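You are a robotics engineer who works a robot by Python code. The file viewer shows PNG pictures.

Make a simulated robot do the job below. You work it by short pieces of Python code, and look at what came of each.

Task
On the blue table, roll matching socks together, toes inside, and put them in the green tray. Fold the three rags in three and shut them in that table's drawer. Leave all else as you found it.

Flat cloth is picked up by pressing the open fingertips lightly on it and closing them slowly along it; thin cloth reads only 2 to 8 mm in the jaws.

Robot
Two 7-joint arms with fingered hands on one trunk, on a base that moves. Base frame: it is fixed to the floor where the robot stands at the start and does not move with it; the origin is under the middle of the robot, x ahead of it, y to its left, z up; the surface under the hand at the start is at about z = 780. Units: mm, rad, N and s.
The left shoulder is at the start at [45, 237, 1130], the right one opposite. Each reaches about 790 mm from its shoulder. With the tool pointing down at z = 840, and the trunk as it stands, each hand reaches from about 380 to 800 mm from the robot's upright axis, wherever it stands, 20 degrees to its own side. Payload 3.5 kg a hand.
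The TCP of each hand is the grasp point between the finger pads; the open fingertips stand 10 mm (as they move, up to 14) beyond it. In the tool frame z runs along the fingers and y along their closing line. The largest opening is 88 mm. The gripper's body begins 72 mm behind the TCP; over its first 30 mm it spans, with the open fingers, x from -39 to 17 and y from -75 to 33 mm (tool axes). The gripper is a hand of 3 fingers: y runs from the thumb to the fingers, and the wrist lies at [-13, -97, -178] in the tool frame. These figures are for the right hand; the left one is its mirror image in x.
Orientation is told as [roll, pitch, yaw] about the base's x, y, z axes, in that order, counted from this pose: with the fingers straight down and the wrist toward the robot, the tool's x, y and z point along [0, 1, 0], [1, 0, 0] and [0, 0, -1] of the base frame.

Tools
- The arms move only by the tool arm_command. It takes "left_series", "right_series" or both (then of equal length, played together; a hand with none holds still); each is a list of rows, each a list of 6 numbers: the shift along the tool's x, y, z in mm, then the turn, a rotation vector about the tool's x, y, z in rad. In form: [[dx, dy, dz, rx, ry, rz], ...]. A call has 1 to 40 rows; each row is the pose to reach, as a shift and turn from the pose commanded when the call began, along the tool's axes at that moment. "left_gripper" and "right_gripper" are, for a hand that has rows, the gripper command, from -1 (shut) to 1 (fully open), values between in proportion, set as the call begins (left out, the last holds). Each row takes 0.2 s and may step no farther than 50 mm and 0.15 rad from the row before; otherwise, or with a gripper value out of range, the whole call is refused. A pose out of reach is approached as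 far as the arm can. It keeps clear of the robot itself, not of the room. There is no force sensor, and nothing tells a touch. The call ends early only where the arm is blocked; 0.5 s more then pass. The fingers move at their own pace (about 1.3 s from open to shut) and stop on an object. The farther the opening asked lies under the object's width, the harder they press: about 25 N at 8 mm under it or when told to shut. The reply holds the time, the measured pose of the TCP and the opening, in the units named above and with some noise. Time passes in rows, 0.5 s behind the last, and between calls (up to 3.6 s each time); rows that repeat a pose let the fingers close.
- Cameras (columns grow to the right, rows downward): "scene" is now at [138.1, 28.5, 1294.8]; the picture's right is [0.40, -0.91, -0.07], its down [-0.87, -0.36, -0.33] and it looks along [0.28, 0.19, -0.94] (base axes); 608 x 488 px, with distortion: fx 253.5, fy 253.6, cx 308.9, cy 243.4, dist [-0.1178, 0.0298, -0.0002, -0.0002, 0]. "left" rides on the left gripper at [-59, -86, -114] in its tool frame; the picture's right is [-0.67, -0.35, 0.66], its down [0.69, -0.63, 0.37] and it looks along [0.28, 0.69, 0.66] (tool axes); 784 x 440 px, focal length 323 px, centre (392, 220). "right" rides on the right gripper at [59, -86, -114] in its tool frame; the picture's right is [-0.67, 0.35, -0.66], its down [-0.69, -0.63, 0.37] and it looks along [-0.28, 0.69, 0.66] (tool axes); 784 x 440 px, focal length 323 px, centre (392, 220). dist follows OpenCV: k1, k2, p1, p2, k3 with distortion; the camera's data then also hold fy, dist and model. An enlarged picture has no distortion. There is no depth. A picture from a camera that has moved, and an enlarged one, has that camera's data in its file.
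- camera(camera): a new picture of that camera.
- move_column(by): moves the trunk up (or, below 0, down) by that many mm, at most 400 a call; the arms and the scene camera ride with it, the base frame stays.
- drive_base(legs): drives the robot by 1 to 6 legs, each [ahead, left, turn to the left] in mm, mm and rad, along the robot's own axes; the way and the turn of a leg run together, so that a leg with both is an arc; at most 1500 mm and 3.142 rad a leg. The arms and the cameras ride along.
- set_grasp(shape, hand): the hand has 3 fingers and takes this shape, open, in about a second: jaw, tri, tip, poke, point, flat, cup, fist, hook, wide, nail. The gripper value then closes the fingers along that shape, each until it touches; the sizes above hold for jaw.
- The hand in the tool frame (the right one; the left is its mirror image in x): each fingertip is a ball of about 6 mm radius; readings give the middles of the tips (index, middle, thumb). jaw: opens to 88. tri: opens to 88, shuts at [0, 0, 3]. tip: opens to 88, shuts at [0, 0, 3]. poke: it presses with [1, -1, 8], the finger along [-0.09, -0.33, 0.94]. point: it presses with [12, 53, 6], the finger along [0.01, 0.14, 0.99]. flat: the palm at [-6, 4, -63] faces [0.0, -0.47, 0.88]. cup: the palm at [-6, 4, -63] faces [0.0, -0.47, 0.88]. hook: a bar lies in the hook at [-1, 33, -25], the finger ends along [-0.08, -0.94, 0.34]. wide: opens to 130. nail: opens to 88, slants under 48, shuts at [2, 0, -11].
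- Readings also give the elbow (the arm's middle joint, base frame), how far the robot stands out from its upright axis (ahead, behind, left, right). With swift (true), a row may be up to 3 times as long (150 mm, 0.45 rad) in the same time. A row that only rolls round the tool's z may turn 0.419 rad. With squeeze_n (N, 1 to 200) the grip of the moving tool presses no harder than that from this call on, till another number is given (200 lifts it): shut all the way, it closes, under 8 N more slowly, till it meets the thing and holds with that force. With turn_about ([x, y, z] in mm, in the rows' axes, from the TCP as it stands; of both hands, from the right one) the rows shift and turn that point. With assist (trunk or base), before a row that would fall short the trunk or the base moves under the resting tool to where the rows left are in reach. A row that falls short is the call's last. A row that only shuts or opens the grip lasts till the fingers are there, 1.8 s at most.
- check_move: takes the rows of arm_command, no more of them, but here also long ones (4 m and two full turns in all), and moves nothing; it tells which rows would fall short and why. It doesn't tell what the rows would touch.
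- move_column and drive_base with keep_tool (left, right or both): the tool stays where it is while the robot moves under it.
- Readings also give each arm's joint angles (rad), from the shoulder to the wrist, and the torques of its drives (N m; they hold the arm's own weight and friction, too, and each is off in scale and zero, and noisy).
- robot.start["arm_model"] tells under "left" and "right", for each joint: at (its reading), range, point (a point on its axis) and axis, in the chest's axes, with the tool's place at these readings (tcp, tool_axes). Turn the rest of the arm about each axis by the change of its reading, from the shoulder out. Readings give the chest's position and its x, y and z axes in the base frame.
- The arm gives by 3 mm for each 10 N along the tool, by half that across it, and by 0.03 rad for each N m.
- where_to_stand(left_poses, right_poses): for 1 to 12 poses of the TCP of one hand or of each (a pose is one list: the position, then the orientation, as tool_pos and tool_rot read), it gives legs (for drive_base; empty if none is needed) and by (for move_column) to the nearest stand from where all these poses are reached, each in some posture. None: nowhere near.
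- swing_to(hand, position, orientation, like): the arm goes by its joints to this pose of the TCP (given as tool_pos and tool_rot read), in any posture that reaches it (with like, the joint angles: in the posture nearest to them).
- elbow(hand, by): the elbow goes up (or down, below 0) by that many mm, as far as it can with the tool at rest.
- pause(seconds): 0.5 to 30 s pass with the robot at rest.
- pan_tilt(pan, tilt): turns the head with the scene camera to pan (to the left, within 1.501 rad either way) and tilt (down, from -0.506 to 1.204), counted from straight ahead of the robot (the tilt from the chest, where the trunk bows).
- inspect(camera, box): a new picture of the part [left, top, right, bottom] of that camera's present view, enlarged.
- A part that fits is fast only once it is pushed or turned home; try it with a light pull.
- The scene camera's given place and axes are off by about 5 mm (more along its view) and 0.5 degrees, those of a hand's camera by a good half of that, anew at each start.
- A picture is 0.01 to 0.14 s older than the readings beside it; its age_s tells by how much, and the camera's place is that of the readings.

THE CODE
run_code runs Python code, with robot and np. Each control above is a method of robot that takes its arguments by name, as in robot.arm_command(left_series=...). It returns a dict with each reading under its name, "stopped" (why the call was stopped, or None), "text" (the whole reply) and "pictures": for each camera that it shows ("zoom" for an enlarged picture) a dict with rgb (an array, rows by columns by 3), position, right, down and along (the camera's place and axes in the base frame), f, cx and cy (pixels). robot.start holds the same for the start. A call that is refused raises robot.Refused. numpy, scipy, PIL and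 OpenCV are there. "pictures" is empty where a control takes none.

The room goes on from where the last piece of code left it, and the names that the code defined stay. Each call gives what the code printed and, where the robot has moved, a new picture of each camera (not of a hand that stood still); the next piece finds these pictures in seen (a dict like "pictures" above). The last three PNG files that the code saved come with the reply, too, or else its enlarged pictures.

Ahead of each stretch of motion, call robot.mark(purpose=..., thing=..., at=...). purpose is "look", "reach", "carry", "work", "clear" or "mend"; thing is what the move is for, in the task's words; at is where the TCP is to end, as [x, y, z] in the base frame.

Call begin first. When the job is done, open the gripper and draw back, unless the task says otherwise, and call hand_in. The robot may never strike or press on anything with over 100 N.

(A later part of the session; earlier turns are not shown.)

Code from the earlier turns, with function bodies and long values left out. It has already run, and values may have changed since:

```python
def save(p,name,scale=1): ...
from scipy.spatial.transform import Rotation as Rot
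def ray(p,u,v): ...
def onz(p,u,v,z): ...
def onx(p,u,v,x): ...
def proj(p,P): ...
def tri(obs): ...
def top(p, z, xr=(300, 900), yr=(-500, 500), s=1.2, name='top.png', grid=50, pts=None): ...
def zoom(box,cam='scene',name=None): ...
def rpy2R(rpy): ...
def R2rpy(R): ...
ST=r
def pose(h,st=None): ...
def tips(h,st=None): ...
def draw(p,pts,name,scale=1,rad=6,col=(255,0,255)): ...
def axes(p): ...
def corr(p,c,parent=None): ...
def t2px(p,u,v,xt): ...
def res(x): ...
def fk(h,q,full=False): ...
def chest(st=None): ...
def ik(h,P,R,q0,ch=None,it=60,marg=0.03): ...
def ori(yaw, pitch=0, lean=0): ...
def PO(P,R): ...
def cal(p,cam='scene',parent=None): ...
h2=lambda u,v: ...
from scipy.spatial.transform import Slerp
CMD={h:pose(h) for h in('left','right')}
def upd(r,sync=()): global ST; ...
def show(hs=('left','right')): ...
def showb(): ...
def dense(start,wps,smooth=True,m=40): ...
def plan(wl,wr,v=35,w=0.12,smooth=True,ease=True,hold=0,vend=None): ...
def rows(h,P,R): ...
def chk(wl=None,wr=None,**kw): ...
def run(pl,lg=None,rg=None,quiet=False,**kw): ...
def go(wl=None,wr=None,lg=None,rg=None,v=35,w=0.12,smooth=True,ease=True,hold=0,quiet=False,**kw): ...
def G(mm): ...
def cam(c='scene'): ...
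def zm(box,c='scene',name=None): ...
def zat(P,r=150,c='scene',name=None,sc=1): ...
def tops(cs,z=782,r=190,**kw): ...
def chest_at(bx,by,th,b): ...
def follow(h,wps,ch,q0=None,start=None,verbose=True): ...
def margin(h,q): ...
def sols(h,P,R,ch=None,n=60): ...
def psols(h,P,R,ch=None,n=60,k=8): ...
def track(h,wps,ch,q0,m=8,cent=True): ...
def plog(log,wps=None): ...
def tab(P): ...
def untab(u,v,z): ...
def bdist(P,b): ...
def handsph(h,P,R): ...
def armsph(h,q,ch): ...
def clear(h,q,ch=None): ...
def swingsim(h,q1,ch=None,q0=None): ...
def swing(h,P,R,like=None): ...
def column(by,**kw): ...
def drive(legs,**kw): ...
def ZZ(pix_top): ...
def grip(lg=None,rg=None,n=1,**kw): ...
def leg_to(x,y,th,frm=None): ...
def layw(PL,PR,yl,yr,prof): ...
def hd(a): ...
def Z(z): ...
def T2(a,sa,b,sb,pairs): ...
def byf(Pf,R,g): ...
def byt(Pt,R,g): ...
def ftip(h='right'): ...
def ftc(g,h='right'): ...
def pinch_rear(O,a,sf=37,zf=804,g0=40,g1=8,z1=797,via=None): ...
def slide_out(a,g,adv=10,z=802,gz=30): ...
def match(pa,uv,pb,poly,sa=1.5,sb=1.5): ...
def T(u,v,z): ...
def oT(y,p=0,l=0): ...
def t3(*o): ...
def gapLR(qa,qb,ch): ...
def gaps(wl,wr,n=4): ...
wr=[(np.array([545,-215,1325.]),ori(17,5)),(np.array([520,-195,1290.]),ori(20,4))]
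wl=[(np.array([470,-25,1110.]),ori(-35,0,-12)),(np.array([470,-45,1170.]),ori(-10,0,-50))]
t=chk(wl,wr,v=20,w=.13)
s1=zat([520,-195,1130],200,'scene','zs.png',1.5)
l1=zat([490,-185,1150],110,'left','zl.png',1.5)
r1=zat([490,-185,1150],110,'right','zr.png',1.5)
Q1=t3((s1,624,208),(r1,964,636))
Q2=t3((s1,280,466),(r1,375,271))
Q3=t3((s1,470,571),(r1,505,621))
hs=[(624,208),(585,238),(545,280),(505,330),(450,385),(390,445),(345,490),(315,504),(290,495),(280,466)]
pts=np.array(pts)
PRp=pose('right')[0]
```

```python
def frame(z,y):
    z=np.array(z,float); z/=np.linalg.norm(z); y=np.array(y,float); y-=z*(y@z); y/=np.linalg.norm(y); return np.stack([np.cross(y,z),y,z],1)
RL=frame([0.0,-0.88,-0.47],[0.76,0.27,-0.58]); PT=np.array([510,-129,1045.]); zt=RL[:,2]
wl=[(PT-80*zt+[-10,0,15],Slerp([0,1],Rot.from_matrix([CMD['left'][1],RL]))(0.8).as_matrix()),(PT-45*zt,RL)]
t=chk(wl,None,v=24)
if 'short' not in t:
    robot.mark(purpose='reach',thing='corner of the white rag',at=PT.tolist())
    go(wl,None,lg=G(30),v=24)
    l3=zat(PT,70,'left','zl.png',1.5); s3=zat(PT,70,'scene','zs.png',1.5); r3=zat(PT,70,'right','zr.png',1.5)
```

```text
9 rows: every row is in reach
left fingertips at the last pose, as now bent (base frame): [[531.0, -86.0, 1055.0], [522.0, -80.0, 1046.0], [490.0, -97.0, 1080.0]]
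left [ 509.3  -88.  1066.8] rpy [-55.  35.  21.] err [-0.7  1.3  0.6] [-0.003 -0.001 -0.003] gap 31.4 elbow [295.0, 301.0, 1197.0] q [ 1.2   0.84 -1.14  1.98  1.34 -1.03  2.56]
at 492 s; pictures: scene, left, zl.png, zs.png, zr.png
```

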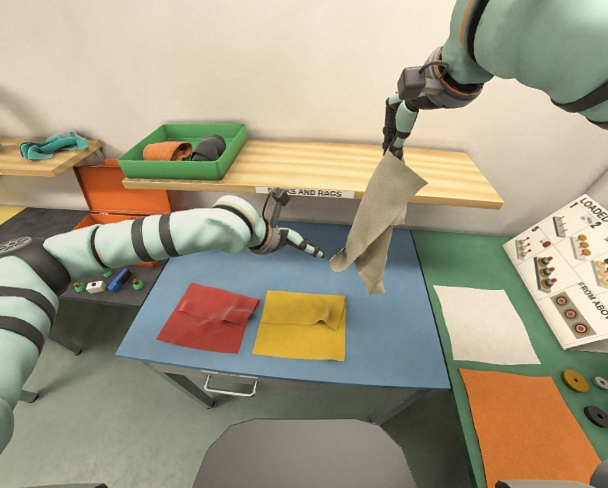

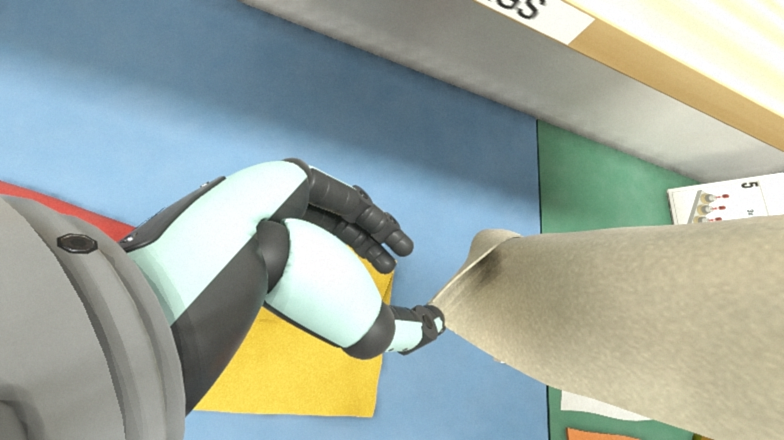

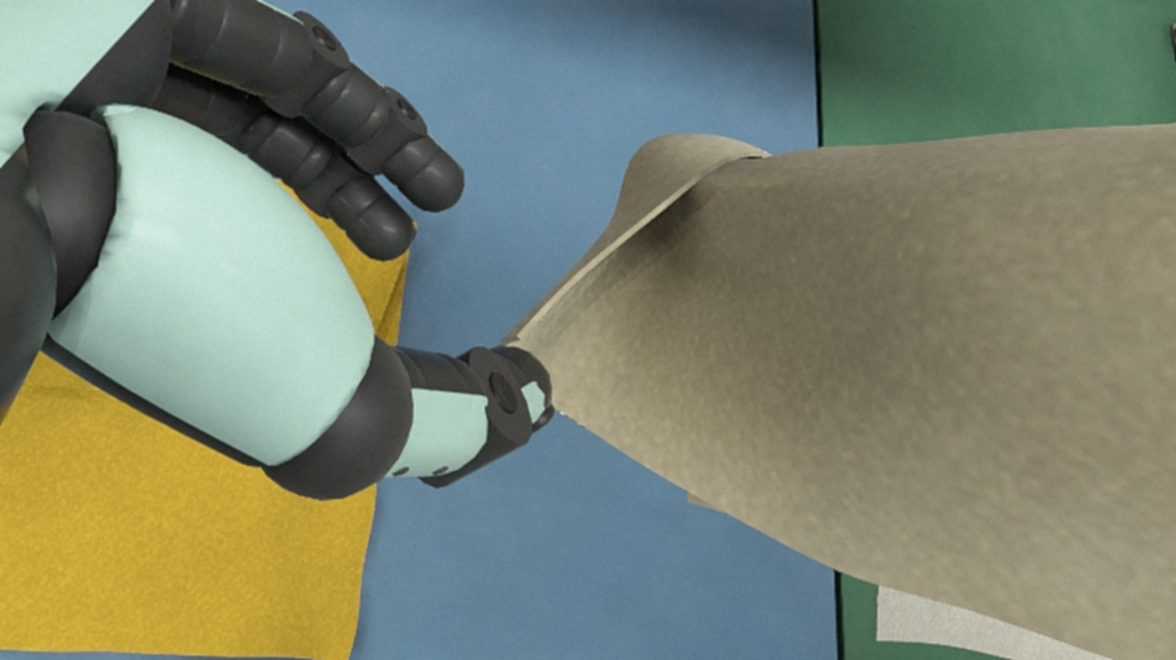

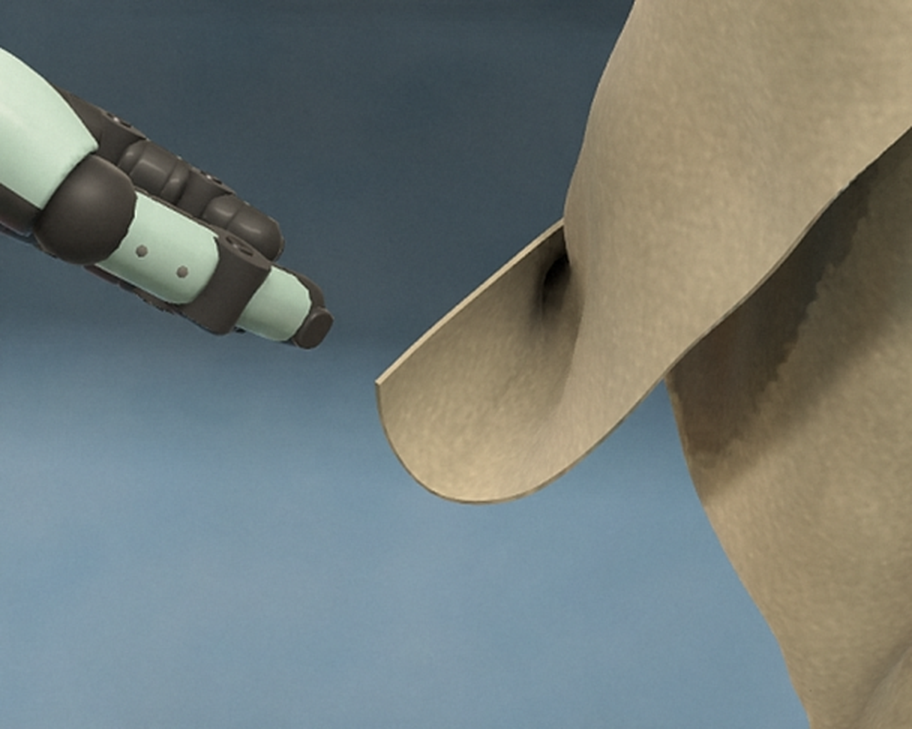

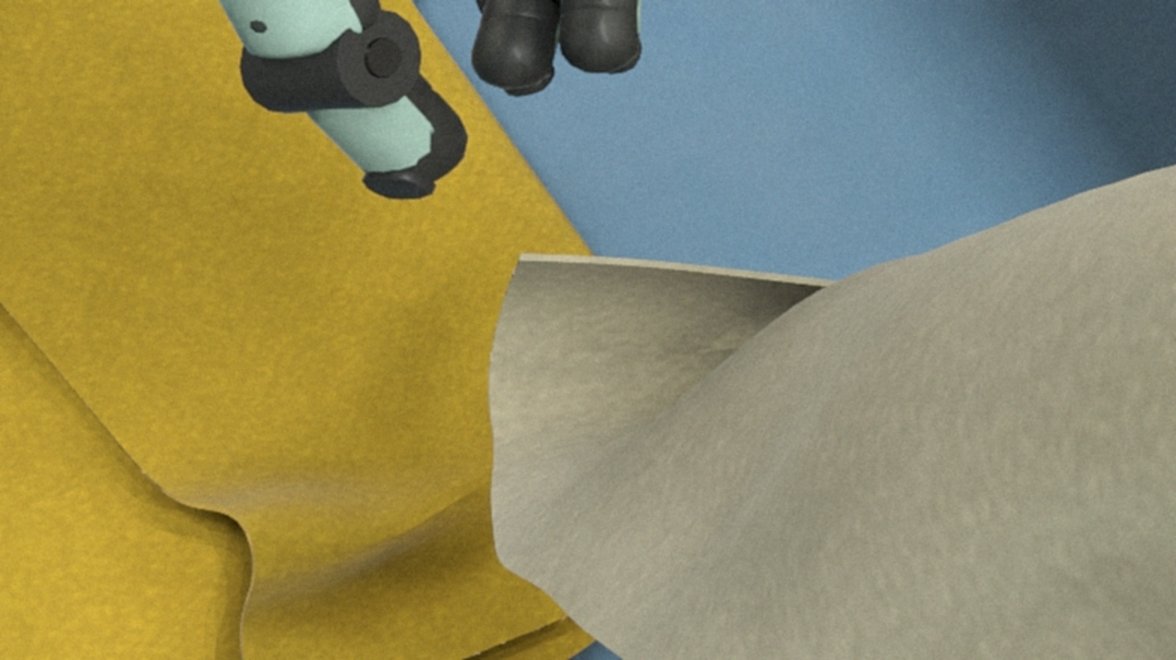

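```python
X=t3((s3,377,383),(r3,520,256)); X2=t3((s3,377,383),(l3,508,342)); print(X,X2)
for nm,Y in [('corner',X[0])]+[('edge',match(l3,uv,s3,[(377,383),(470,295),(563,221)])[0]) for uv in [(560,295),(620,240),(690,182)]]+[('hem',match(r3,uv,s3,[(377,383),(385,435),(420,485),(470,503),(540,485),(620,430)])[0]) for uv in [(500,310),(490,370),(492,440)]]:
    print(nm,Y,'tool',(RL.T@(Y-PT)).round())
```

```text
(array([ 507.2, -113.2, 1043.6]), [1.2, 1.2]) (array([ 505.5, -113.3, 1043.4]), [1.4, 1.4])
corner [ 507.2 -113.2 1043.6] tool [  8.   3. -13.]
edge [ 515.7 -121.2 1045.2] tool [-1.  7. -7.]
edge [ 529.1 -131.9 1048.6] tool [-16.  12.   1.]
edge [ 544.6 -146.  1051.7] tool [-33.  18.  12.]
hem [ 504.6 -117.  1030.8] tool [17.  8. -4.]
hem [ 501.2 -124.4 1021.2] tool [23.  8.  7.]
hem [ 495.7 -135.5 1024.3] tool [21. -1. 15.]
at 492 s; pictures: none, as the robot has not moved
```

```python
PT2=PT+RL@np.array([3,6,5.])
robot.mark(purpose='reach',thing='corner of the white rag',at=PT2.tolist())
go([(PT2-22*zt,RL),(PT2,RL)],None,v=18,quiet=True); grip(lg=-1,squeeze_n=20)
l3=zat(PT2,60,'left','zl.png',1.5); s3=zat(PT2,60,'scene','zs.png',1.5)
```

```text
left [ 512.4 -129.4 1037.9] rpy [-55.  34.  21.] err [-0.3  1.1  0.7] [-0.001 -0.002 -0.004] gap 0.0 elbow [312.0, 267.0, 1171.0] q [ 1.18  0.7  -1.18  1.9   1.22 -1.05  2.63]
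dt 1.7
at 495 s; pictures: scene, left, zl.png, zs.png
```

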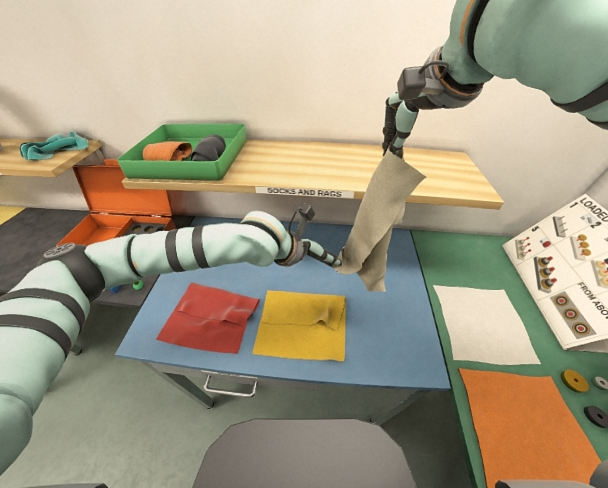

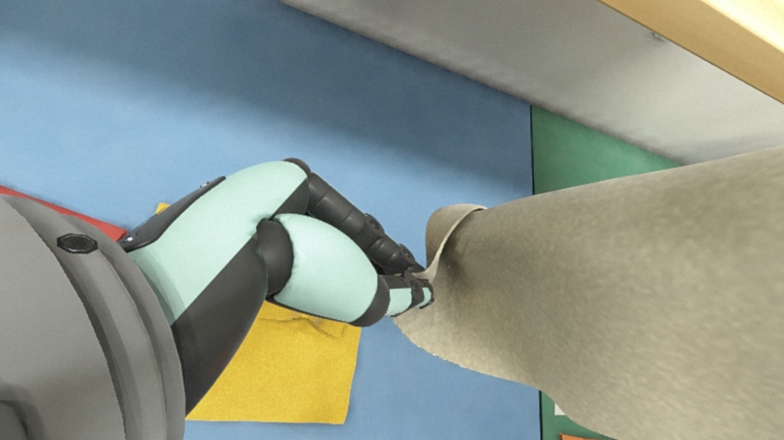

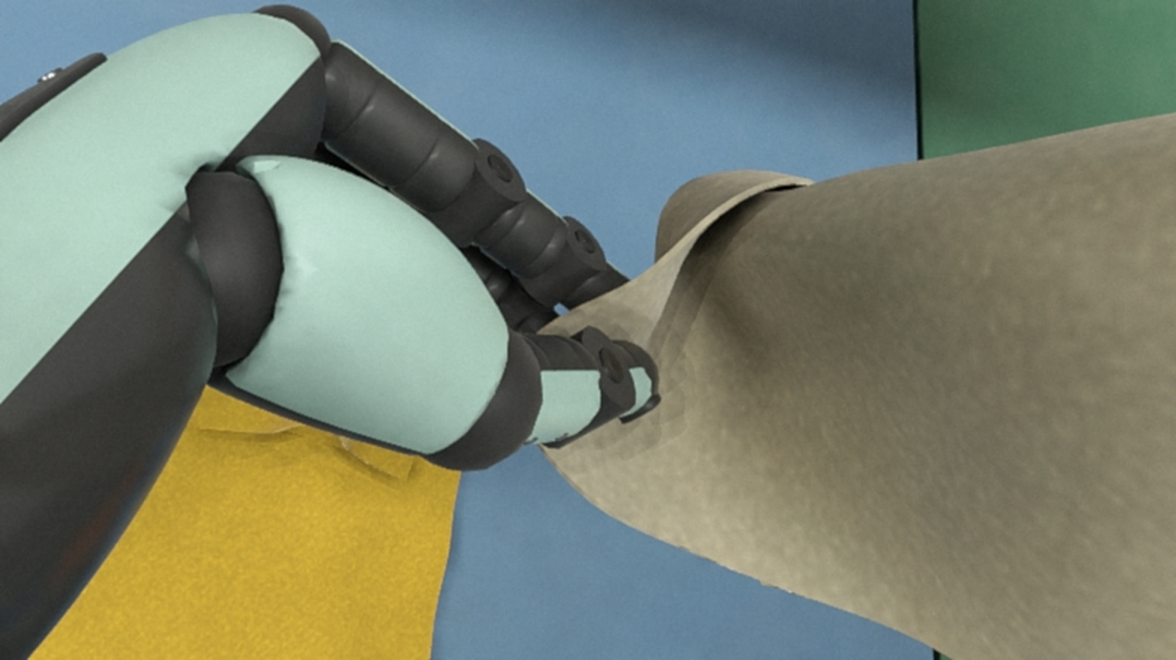

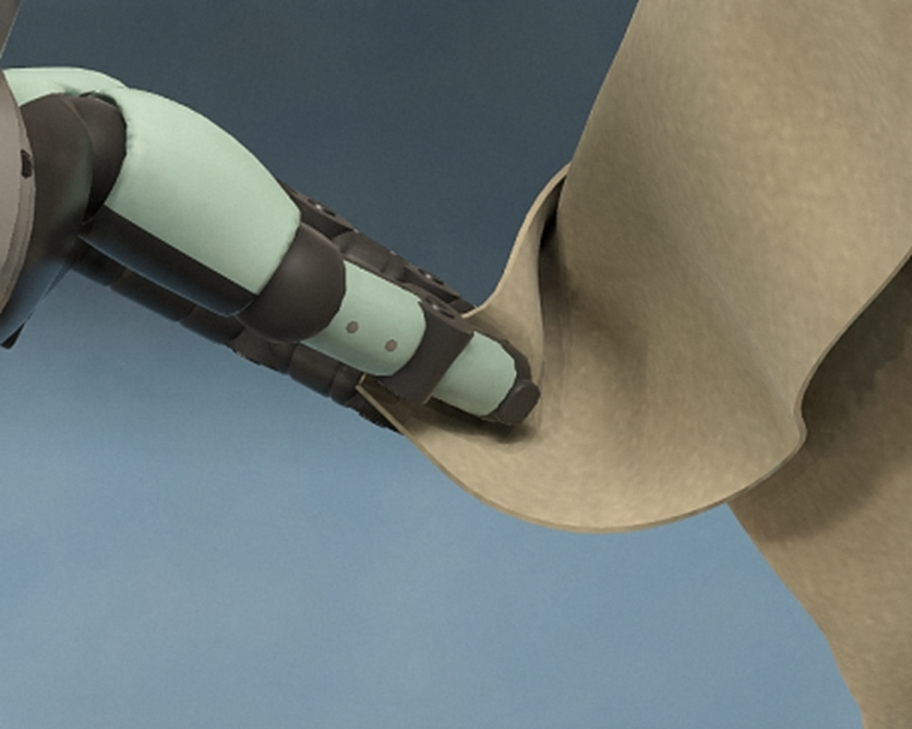

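```python
wl=[(np.array([515,-85,1105.]),ori(12,-20,-45)),(np.array([530,-90,1195.]),ori(4,-8,-25)),(np.array([545,-110,1250.]),ori(-2,0,-6))]
wr=[(np.array([520,-262,1262.]),ori(18,3,12)),(np.array([522,-312,1190.]),ori(16,2,30)),(np.array([528,-275,1095.]),ori(15,0,48))]
g=gaps(wl,wr); print(g); t=chk(wl,wr,v=28,w=.12)
if 'short' not in t and min(g[0])>30:
    robot.mark(purpose='work',thing='white rag (hang it by a corner)',at=wl[-1][0].tolist())
    go(wl,wr,v=28,w=.12,quiet=True)
    s1=zat([540,-180,1100],210,'scene','zs0.png',1.5)
    P,R=CMD['right']
    robot.mark(purpose='clear',thing='white rag',at=(P-R[:,2]*45).tolist())
    go(wr=[(P+[0,10,-4],R)],rg=G(38),v=10,ease=False,hold=2,quiet=True)
    go(wr=[(P-R[:,2]*35+[-10,-5,-20],R)],v=20,hold=1)
```

```text
([143, 160, 176, 189, 198, 199, 197, 195, 194, 193, 191, 191], [261, 257, 251, 243, 233, 224, 222, 222, 222, 224, 226, 227])
14 rows: every row is in reach
left fingertips at the last pose, as now bent (base frame): [[544.0, -114.0, 1248.0], [546.0, -100.0, 1245.0], [537.0, -109.0, 1248.0]]
right fingertips at the last pose, as now bent (base frame): [[530.0, -265.0, 1097.0], [527.0, -277.0, 1086.0], [525.0, -271.0, 1094.0]]
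right [ 523.2 -303.7 1098.7] rpy [48.  0. 15.] err [-1.5  1.4  0.3] [-0.     0.002  0.002] gap 38.0 elbow [235.0, -637.0, 1221.0] q [ 0.44  1.47 -0.43  2.02  2.1  -0.7   0.73]
at 504 s; pictures: scene, right, left, zs0.png
```

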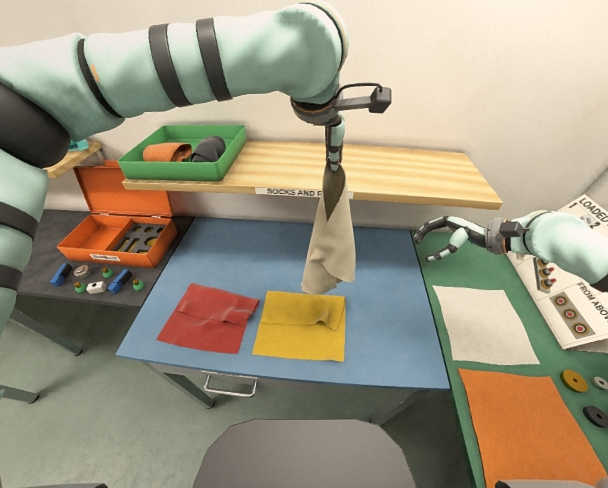

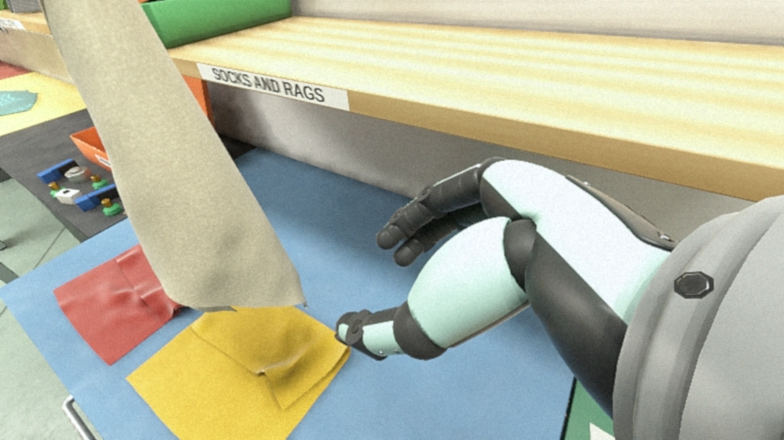

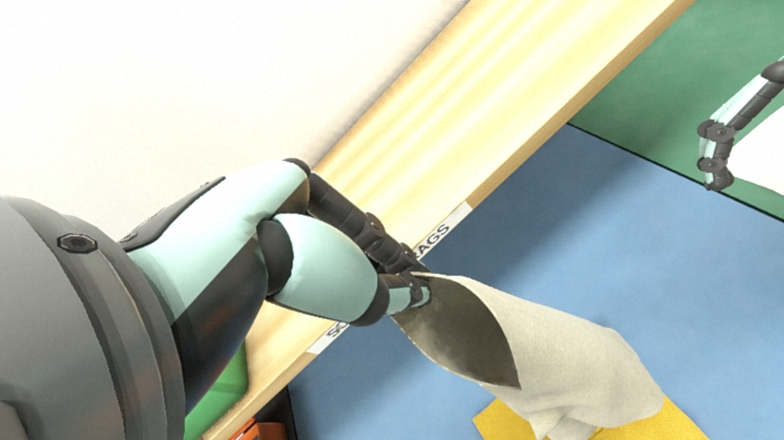

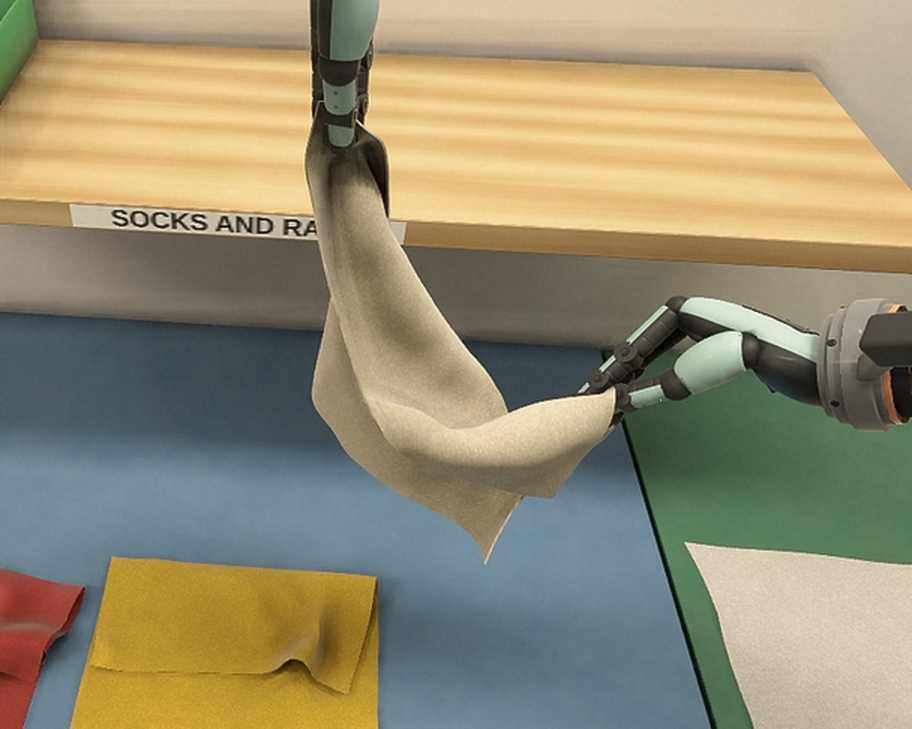

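```python
s1=zat([545,-115,1080],200,'scene','zs.png',1.5); r1=zat([545,-115,1030],130,'right','zr.png',1.5); l1=zat([545,-115,1030],140,'left','zl.png',1.5)
```

```text
at 508 s; pictures: zs.png, zr.png, zl.png
```

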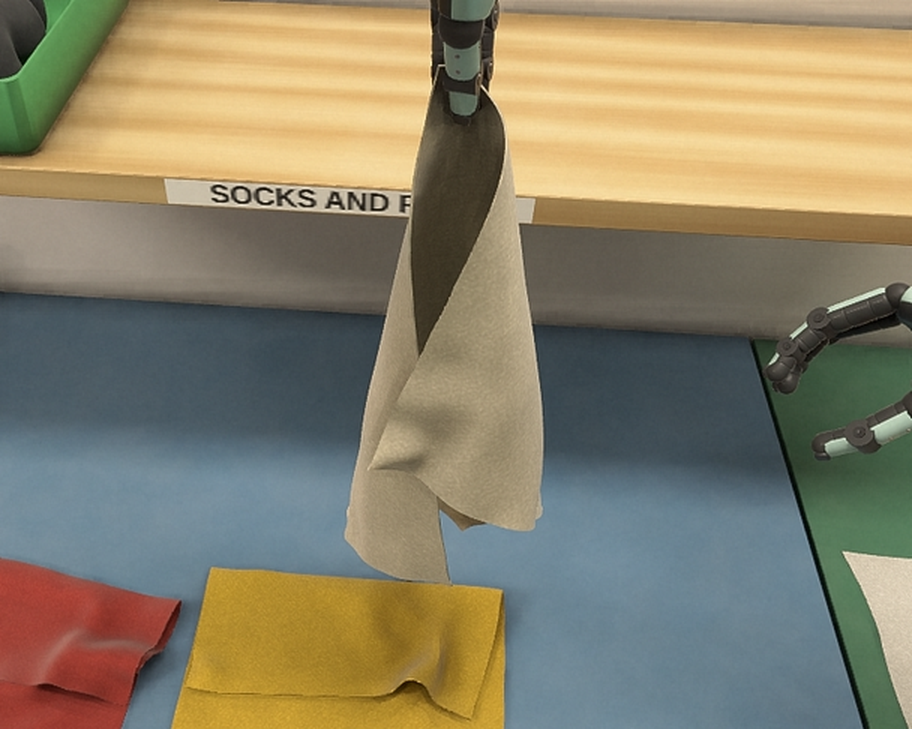

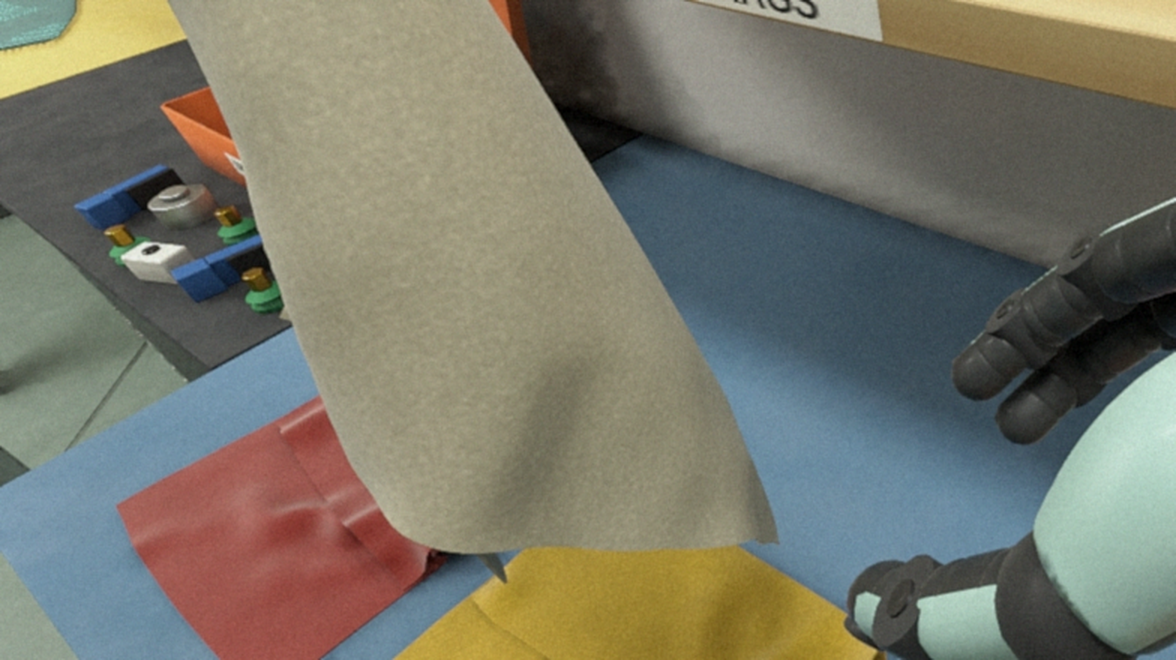

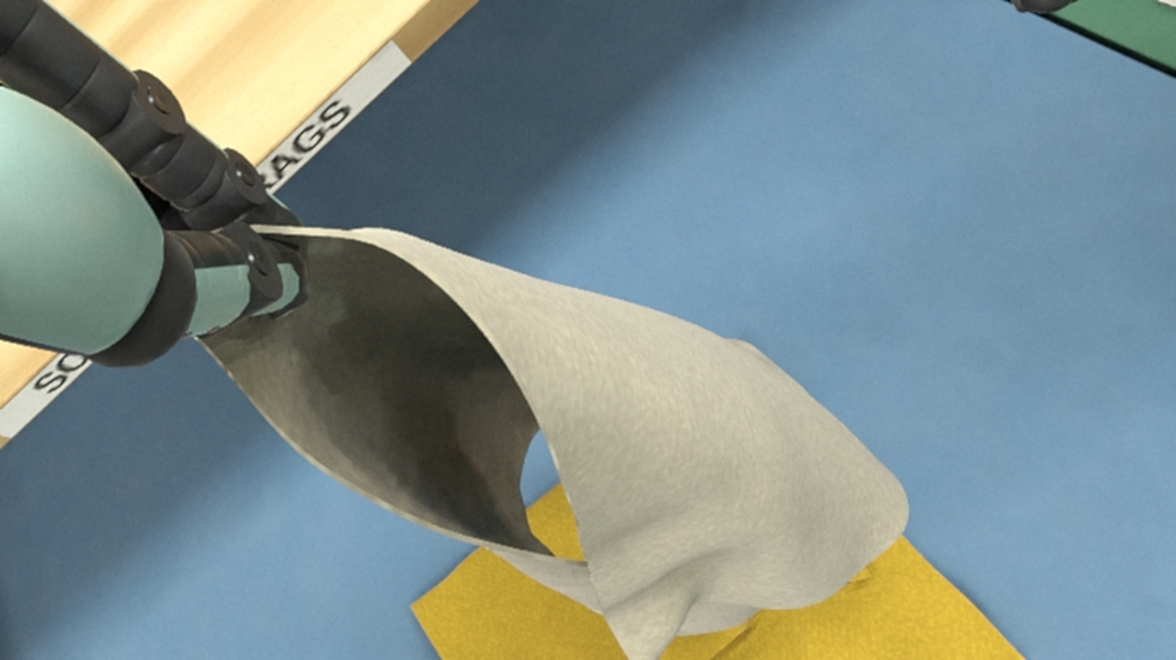

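```python
print('P3',t3((s1,368,469),(r1,281,316)))
edge=[(368,469),(385,425),(418,357),(455,285),(490,205),(504,140)]
for uv in [(627,658),(600,605),(586,560),(565,490),(535,410)]: print('edge',match(l1,uv,s1,edge))
ie=[(430,100),(414,170),(411,250),(418,357)]
for uv in [(300,450),(400,512),(480,540),(555,556),(586,562)]: print('inner edge',match(l1,uv,s1,ie))
hem=[(368,469),(405,472),(430,487),(450,508),(490,525),(530,530),(542,515)]
for uv in [(662,655),(680,625),(697,600),(760,608),(820,602),(870,565),(905,520)]: print('hem',match(l1,uv,s1,hem))
print('P1',t3((s1,451,584),(r1,506,582)))
s2=zat([500,-85,1050],60,'scene','zs.png',1.5); l2=zm([440,340,640,440],'left'); save(l2,'zl.png',1.5)
qL=np.array(ST['left_joint angles']); ch0=chest()
for P in ([570,-110,1250],[590,-60,1250],[600,-110,1250]):
  for y,p,l in ((45,0,-6),(45,0,20),(60,0,10),(45,20,30),(70,15,10)):
    r=track('left',[(np.array(P,float),ori(y,p,l))],ch0,qL,m=20)[-1]; print(P,(y,p,l),round(r[0]),round(r[2],2),r[3].round(2))
```

```text
P3 (array([ 478.2,  -76.8, 1065.7]), [2.1, 2.1])
edge (array([ 473.2, -112.3, 1190. ]), 0.0, array([447., 300.]))
edge (array([ 482.1, -112.1, 1182.6]), 0.0, array([447., 300.]))
edge (array([ 485.6, -118.7, 1203.1]), 0.0, array([466., 260.]))
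edge (array([ 490.3, -126.5, 1227.9]), 0.4, array([489., 208.]))
edge (array([ 504.2, -128.1, 1219.7]), 1.3, array([490., 205.]))
inner edge (array([ 519. ,  -92.2, 1229.2]), 0.0, array([416., 163.]))
inner edge (array([ 509.9,  -92.6, 1198.8]), 0.1, array([412., 231.]))
inner edge (array([ 505. ,  -95.1, 1167.5]), 0.0, array([414., 291.]))
inner edge (array([ 501.3,  -99.1, 1130. ]), 0.0, array([418., 353.]))
inner edge (array([ 497.2, -102. , 1130.5]), 2.6, array([418., 357.]))
hem (array([ 479.6,  -93.9, 1061.5]), 0.2, array([399., 471.]))
hem (array([ 483.5, -102. , 1053.3]), 0.1, array([414., 477.]))
hem (array([ 486.9, -109.3, 1043.6]), 0.1, array([427., 485.]))
hem (array([ 477.9, -122.2, 1038.5]), 0.1, array([448., 506.]))
hem (array([ 471.9, -136.6, 1037.8]), 0.1, array([473., 518.]))
hem (array([ 473.1, -154.1, 1031.4]), 0.0, array([504., 527.]))
hem (array([ 477.3, -170.3, 1028.5]), 0.0, array([532., 527.]))
P1 (array([ 475.5, -128.1,  968.8]), [2.2, 2.2])
[570, -110, 1250] (45, 0, -6) 0 0.49 [ 2.22  0.38 -1.64  1.21  2.23 -1.91  2.52]
[570, -110, 1250] (45, 0, 20) 1 0.16 [ 2.17 -0.16 -1.7   0.2   2.51 -2.48  2.1 ]
[570, -110, 1250] (60, 0, 10) 0 0.16 [ 2.2  -0.07 -1.78  0.37  2.71 -2.5   2.52]
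[570, -110, 1250] (45, 20, 30) 0 0.29 [ 2.23 -0.11 -1.85  0.58  2.37 -2.43  2.15]
[570, -110, 1250] (70, 15, 10) 9 0.03 [ 2.14 -0.23 -1.59  0.2   2.52 -2.83  2.82]
[590, -60, 1250] (45, 0, -6) 0 0.56 [ 2.16  0.49 -1.62  1.25  2.15 -1.89  2.44]
[590, -60, 1250] (45, 0, 20) 0 0.4 [ 2.15  0.07 -1.72  0.53  2.46 -2.38  2.13]
[590, -60, 1250] (60, 0, 10) 0 0.26 [ 2.17  0.11 -1.79  0.56  2.61 -2.38  2.46]
[590, -60, 1250] (45, 20, 30) 0 0.46 [ 2.2   0.06 -1.86  0.77  2.28 -2.34  2.13]
[590, -60, 1250] (70, 15, 10) 1 0.16 [ 2.13 -0.16 -1.97  0.2   2.64 -2.58  2.53]
[600, -110, 1250] (45, 0, -6) 0 0.59 [ 2.16  0.3  -1.6   1.02  2.17 -1.94  2.41]
[600, -110, 1250] (45, 0, 20) 25 0.18 [ 1.96 -0.12 -0.56  0.41  1.37 -2.68  2.19]
[600, -110, 1250] (60, 0, 10) 21 0.04 [ 1.95 -0.13 -0.43  0.39  1.43 -2.82  2.61]
[600, -110, 1250] (45, 20, 30) 9 0.17 [ 2.03 -0.23 -1.09  0.3   1.48 -2.5   1.96]
[600, -110, 1250] (70, 15, 10) 27 0.03 [ 2.   -0.18 -0.69  0.36  1.45 -2.83  2.72]
at 508 s; pictures: zs.png, zl.png
```

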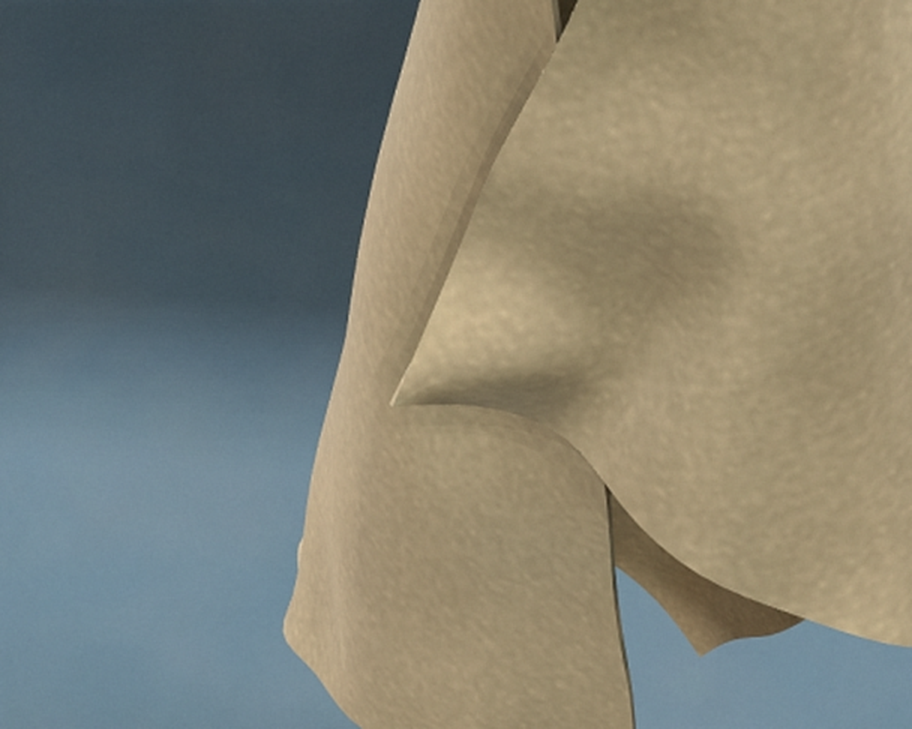

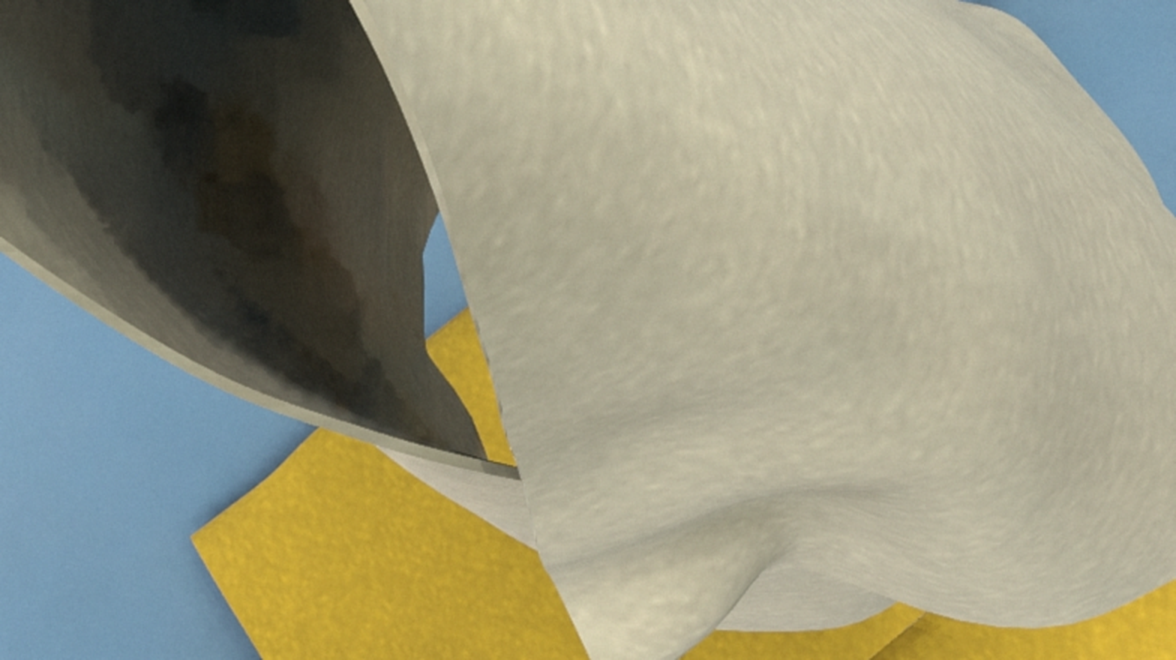

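```python
wl=[(np.array([590,-70,1250.]),ori(50,0,4))]; wr=[(np.array([470,-250,1105.]),ori(30,0,15)),(np.array([440,-175,1112.]),ori(46,0,-25))]
t=chk(wl,wr,v=25,w=.11)
if 'short' not in t:
    robot.mark(purpose='reach',thing='second corner of the white rag',at=wr[-1][0].tolist())
    go(wl,wr,rg=G(30),v=25,w=.11)
```

```text
14 rows: every row is in reach
left fingertips at the last pose, as now bent (base frame): [[593.0, -72.0, 1247.0], [583.0, -62.0, 1247.0], [586.0, -74.0, 1248.0]]
right fingertips at the last pose, as now bent (base frame): [[454.0, -153.0, 1108.0], [463.0, -162.0, 1113.0], [421.0, -193.0, 1110.0]]
left [ 589.3  -68.4 1251. ] rpy [ 4.  0. 50.] err [-0.7  1.6  1. ] [-0.     0.003 -0.005] gap 0.0 elbow [322.0, 64.0, 1421.0] q [ 2.21  0.3  -1.72  0.96  2.4  -2.11  2.4 ]
right [ 438.8 -173.  1112.6] rpy [-25.  -0.  46.] err [-1.2  2.   0.6] [ 0.002 -0.002  0.   ] gap 30.7 elbow [407.0, -473.0, 1276.0] q [ 1.46  0.94 -1.16  2.48  1.57 -2.03  1.66]
at 512 s; pictures: scene, right, left
```

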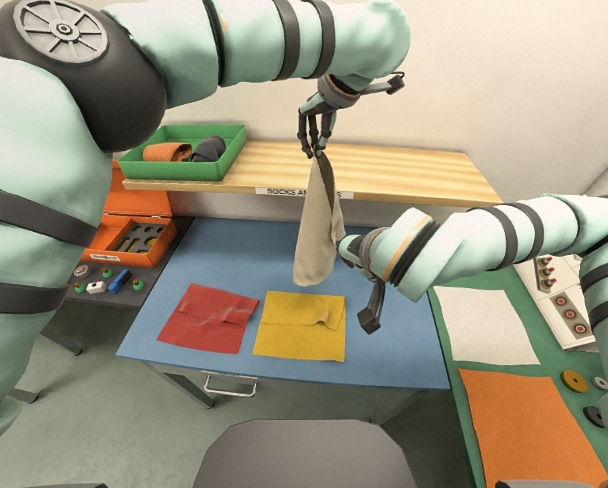

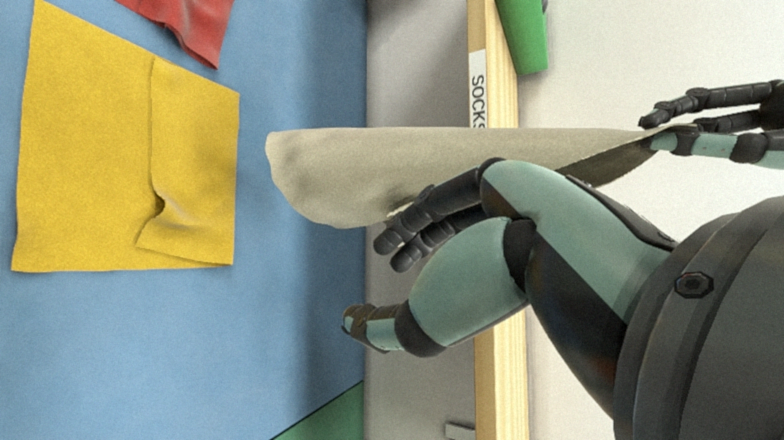

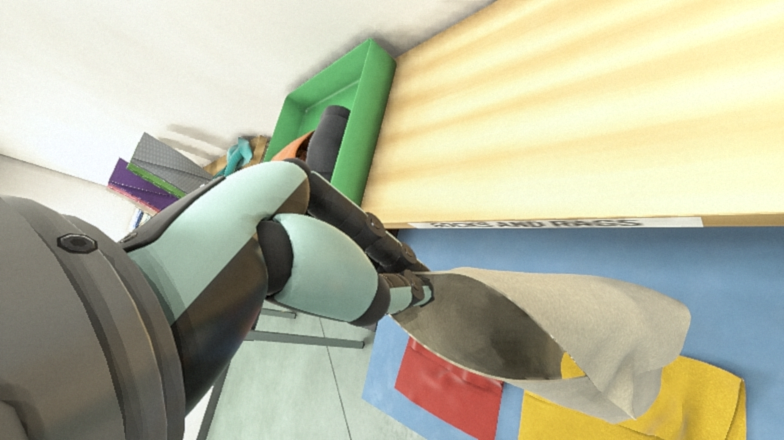

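```python
Bg=[522,-100,1066]
s2=zat(Bg,75,'scene','zs.png',1.5); r2=zat(Bg,75,'right','zr.png',1.5); l2=zat(Bg,110,'left','zl.png',1.5)
```

```text
at 514 s; pictures: zs.png, zr.png, zl.png
```

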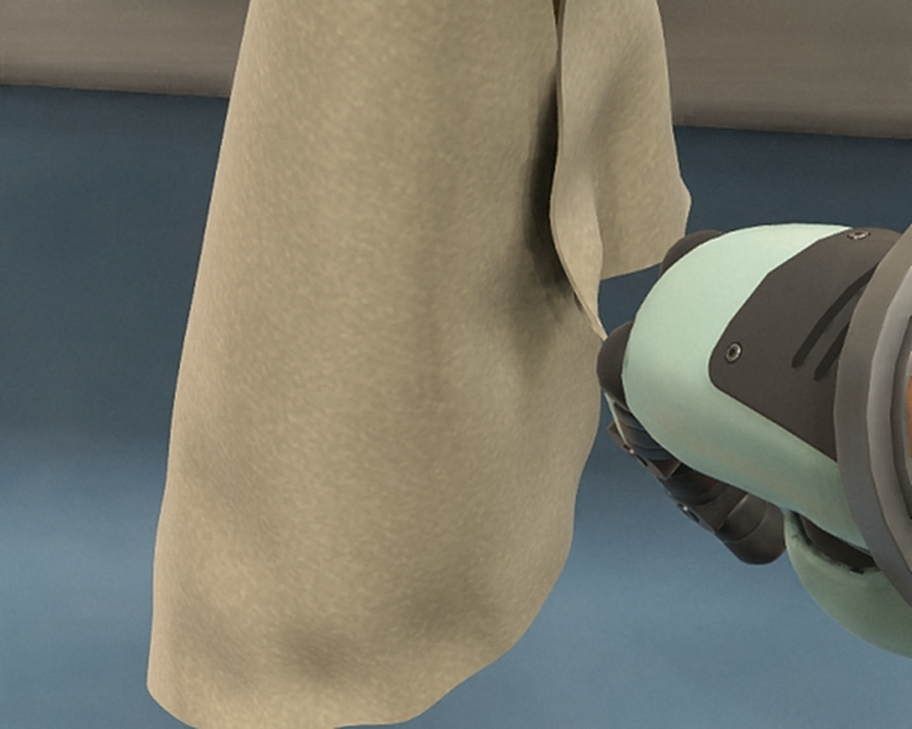

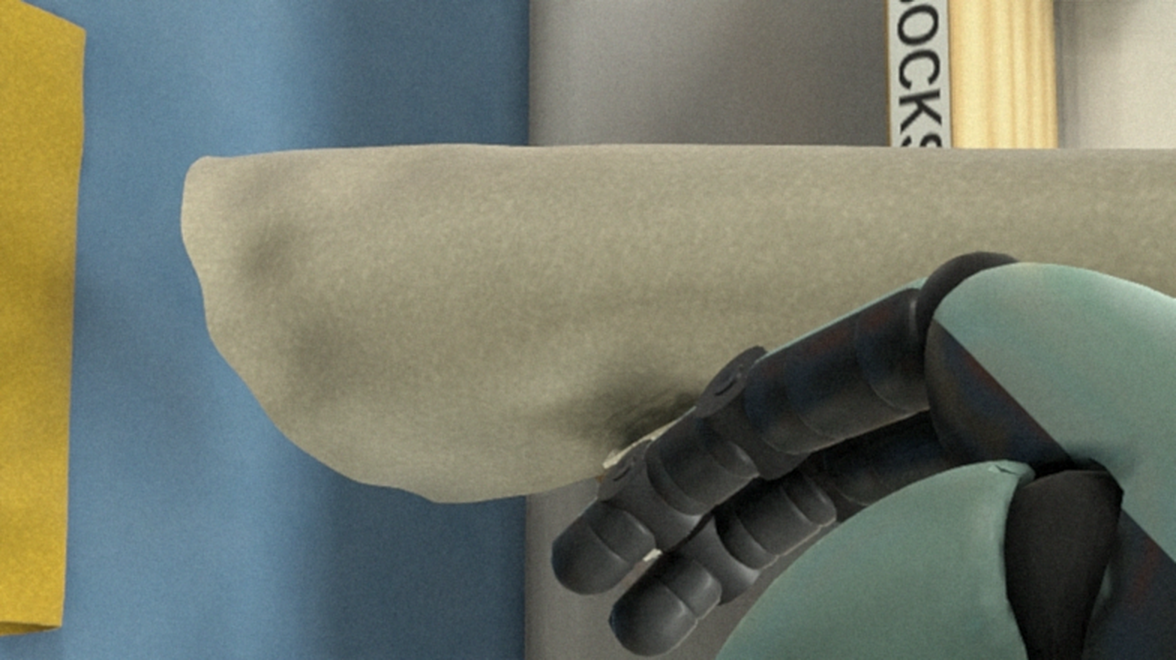

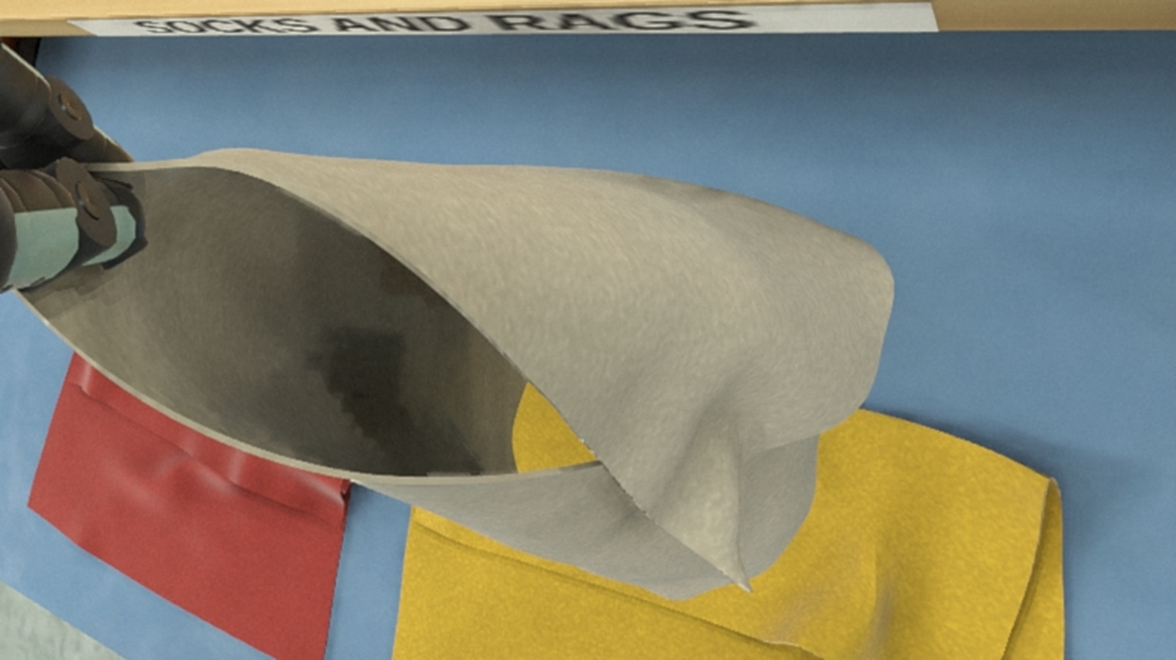

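```python
print('P3',t3((s2,606,340),(l2,750,591)),t3((r2,603,466),(l2,750,591)))
edge=[(606,340),(585,308),(565,270),(551,215),(558,140),(560,0)]
for uv in [(715,565),(680,538),(645,510),(610,470),(580,435)]: print('edge',match(l2,uv,s2,edge))
hem=[(606,340),(597,310),(600,280),(660,265),(690,205)]
for uv in [(741,550),(740,500),(745,455),(820,433),(862,400),(890,290)]: print('hem',match(l2,uv,s2,hem))
inner=[(598,420),(580,470),(570,545),(530,630),(415,717),(200,728),(148,685)]
for uv in [(818,440),(815,500),(775,560),(690,598)]: print('inner',match(l2,uv,s2,inner))
print('kink',t3((s2,415,717),(r2,207,325)),t3((s2,570,545),(r2,440,502)))
```

```text
P3 (array([ 542.1, -128.2, 1058.7]), [1.5, 1.5]) (array([ 542.4, -127.4, 1059. ]), [0.6, 0.6])
edge (array([ 546.4, -121.7, 1069. ]), 0.1, array([574., 287.]))
edge (array([ 550.7, -116.8, 1079.9]), 0.0, array([556., 234.]))
edge (array([ 556.6, -115.1, 1103.8]), 0.1, array([558., 130.]))
edge (array([ 564.2, -113.4, 1125.7]), 0.0, array([560.,  24.]))
edge (array([ 568.8, -110.7, 1129.2]), 2.4, array([560.,   0.]))
hem (array([ 551.2, -126.5, 1066.8]), 0.7, array([600., 282.]))
hem (array([ 560.8, -125.3, 1058.1]), 2.1, array([600., 281.]))
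hem (array([ 570.7, -124.7, 1048.5]), 3.0, array([600., 282.]))
hem (array([ 581.1, -134.4, 1041.1]), 0.1, array([629., 273.]))
hem (array([ 591.4, -141.2, 1034.4]), 0.0, array([658., 266.]))
hem (array([ 622.6, -141.9, 1003.8]), 0.0, array([654., 267.]))
inner (array([ 576.8, -117.3,  905.8]), 0.0, array([518., 639.]))
inner (array([ 563.4, -130.8, 1009.5]), 0.0, array([598., 420.]))
inner (array([ 538.7, -115.4,  952.5]), 0.1, array([510., 645.]))
inner (array([517.7, -94.3, 947.9]), 0.3, array([415., 717.]))
kink (array([498.6, -95. , 971.8]), [1.6, 1.6]) (array([ 511.6, -132.5, 1030.1]), [6.9, 6.9])
at 514 s; pictures: none, as the robot has not moved
```

```python
wl=[(np.array([590,-55,1250.]),ori(30,0,38))]
t=chk(wl,None,v=25,w=.1)
if 'short' not in t:
    robot.mark(purpose='work',thing='white rag (present its second corner)',at=wl[0][0].tolist())
    go(wl,None,v=25,w=.1)
```

```text
8 rows: every row is in reach
left fingertips at the last pose, as now bent (base frame): [[591.0, -55.0, 1245.0], [585.0, -45.0, 1253.0], [583.0, -57.0, 1247.0]]
left [ 589.8  -53.8 1250.2] rpy [36. -0. 32.] err [-0.2  1.2  0.2] [-0.033 -0.028  0.026] gap 0.0 elbow [332.0, -6.0, 1350.0] q [ 2.05 -0.   -1.36  0.48  2.11 -2.63  1.94]
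at 517 s; pictures: scene, left
```

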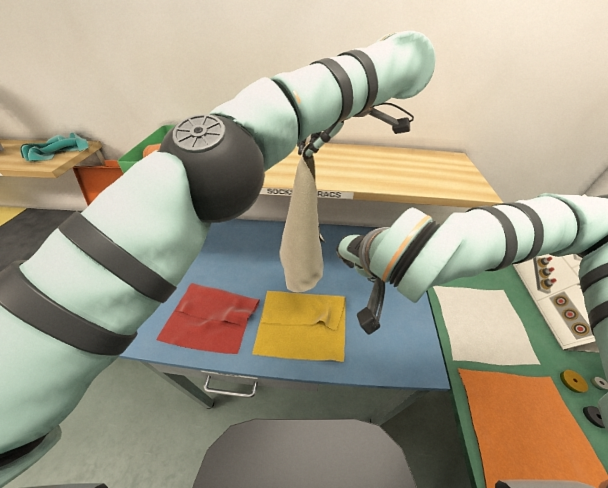

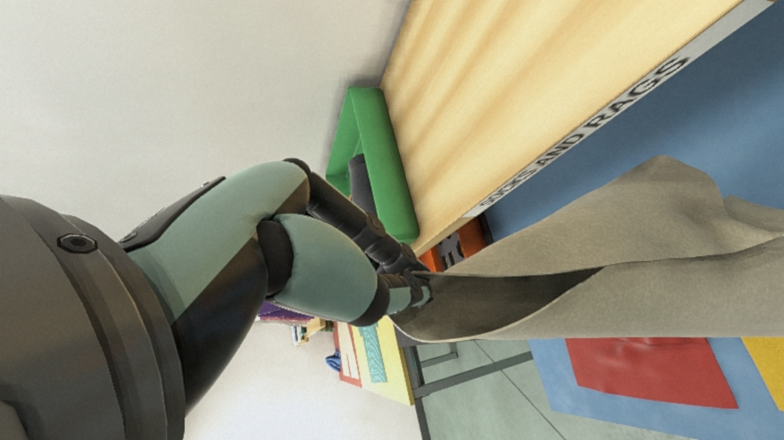

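```python
Bg=[550,-100,1060]
s2=zat(Bg,75,'scene','zs.png',1.5); r2=zat(Bg,75,'right','zr.png',1.5); l2=zat([560,-90,1080],110,'left','zl.png',1.5)
```

```text
at 519 s; pictures: zs.png, zr.png, zl.png
```

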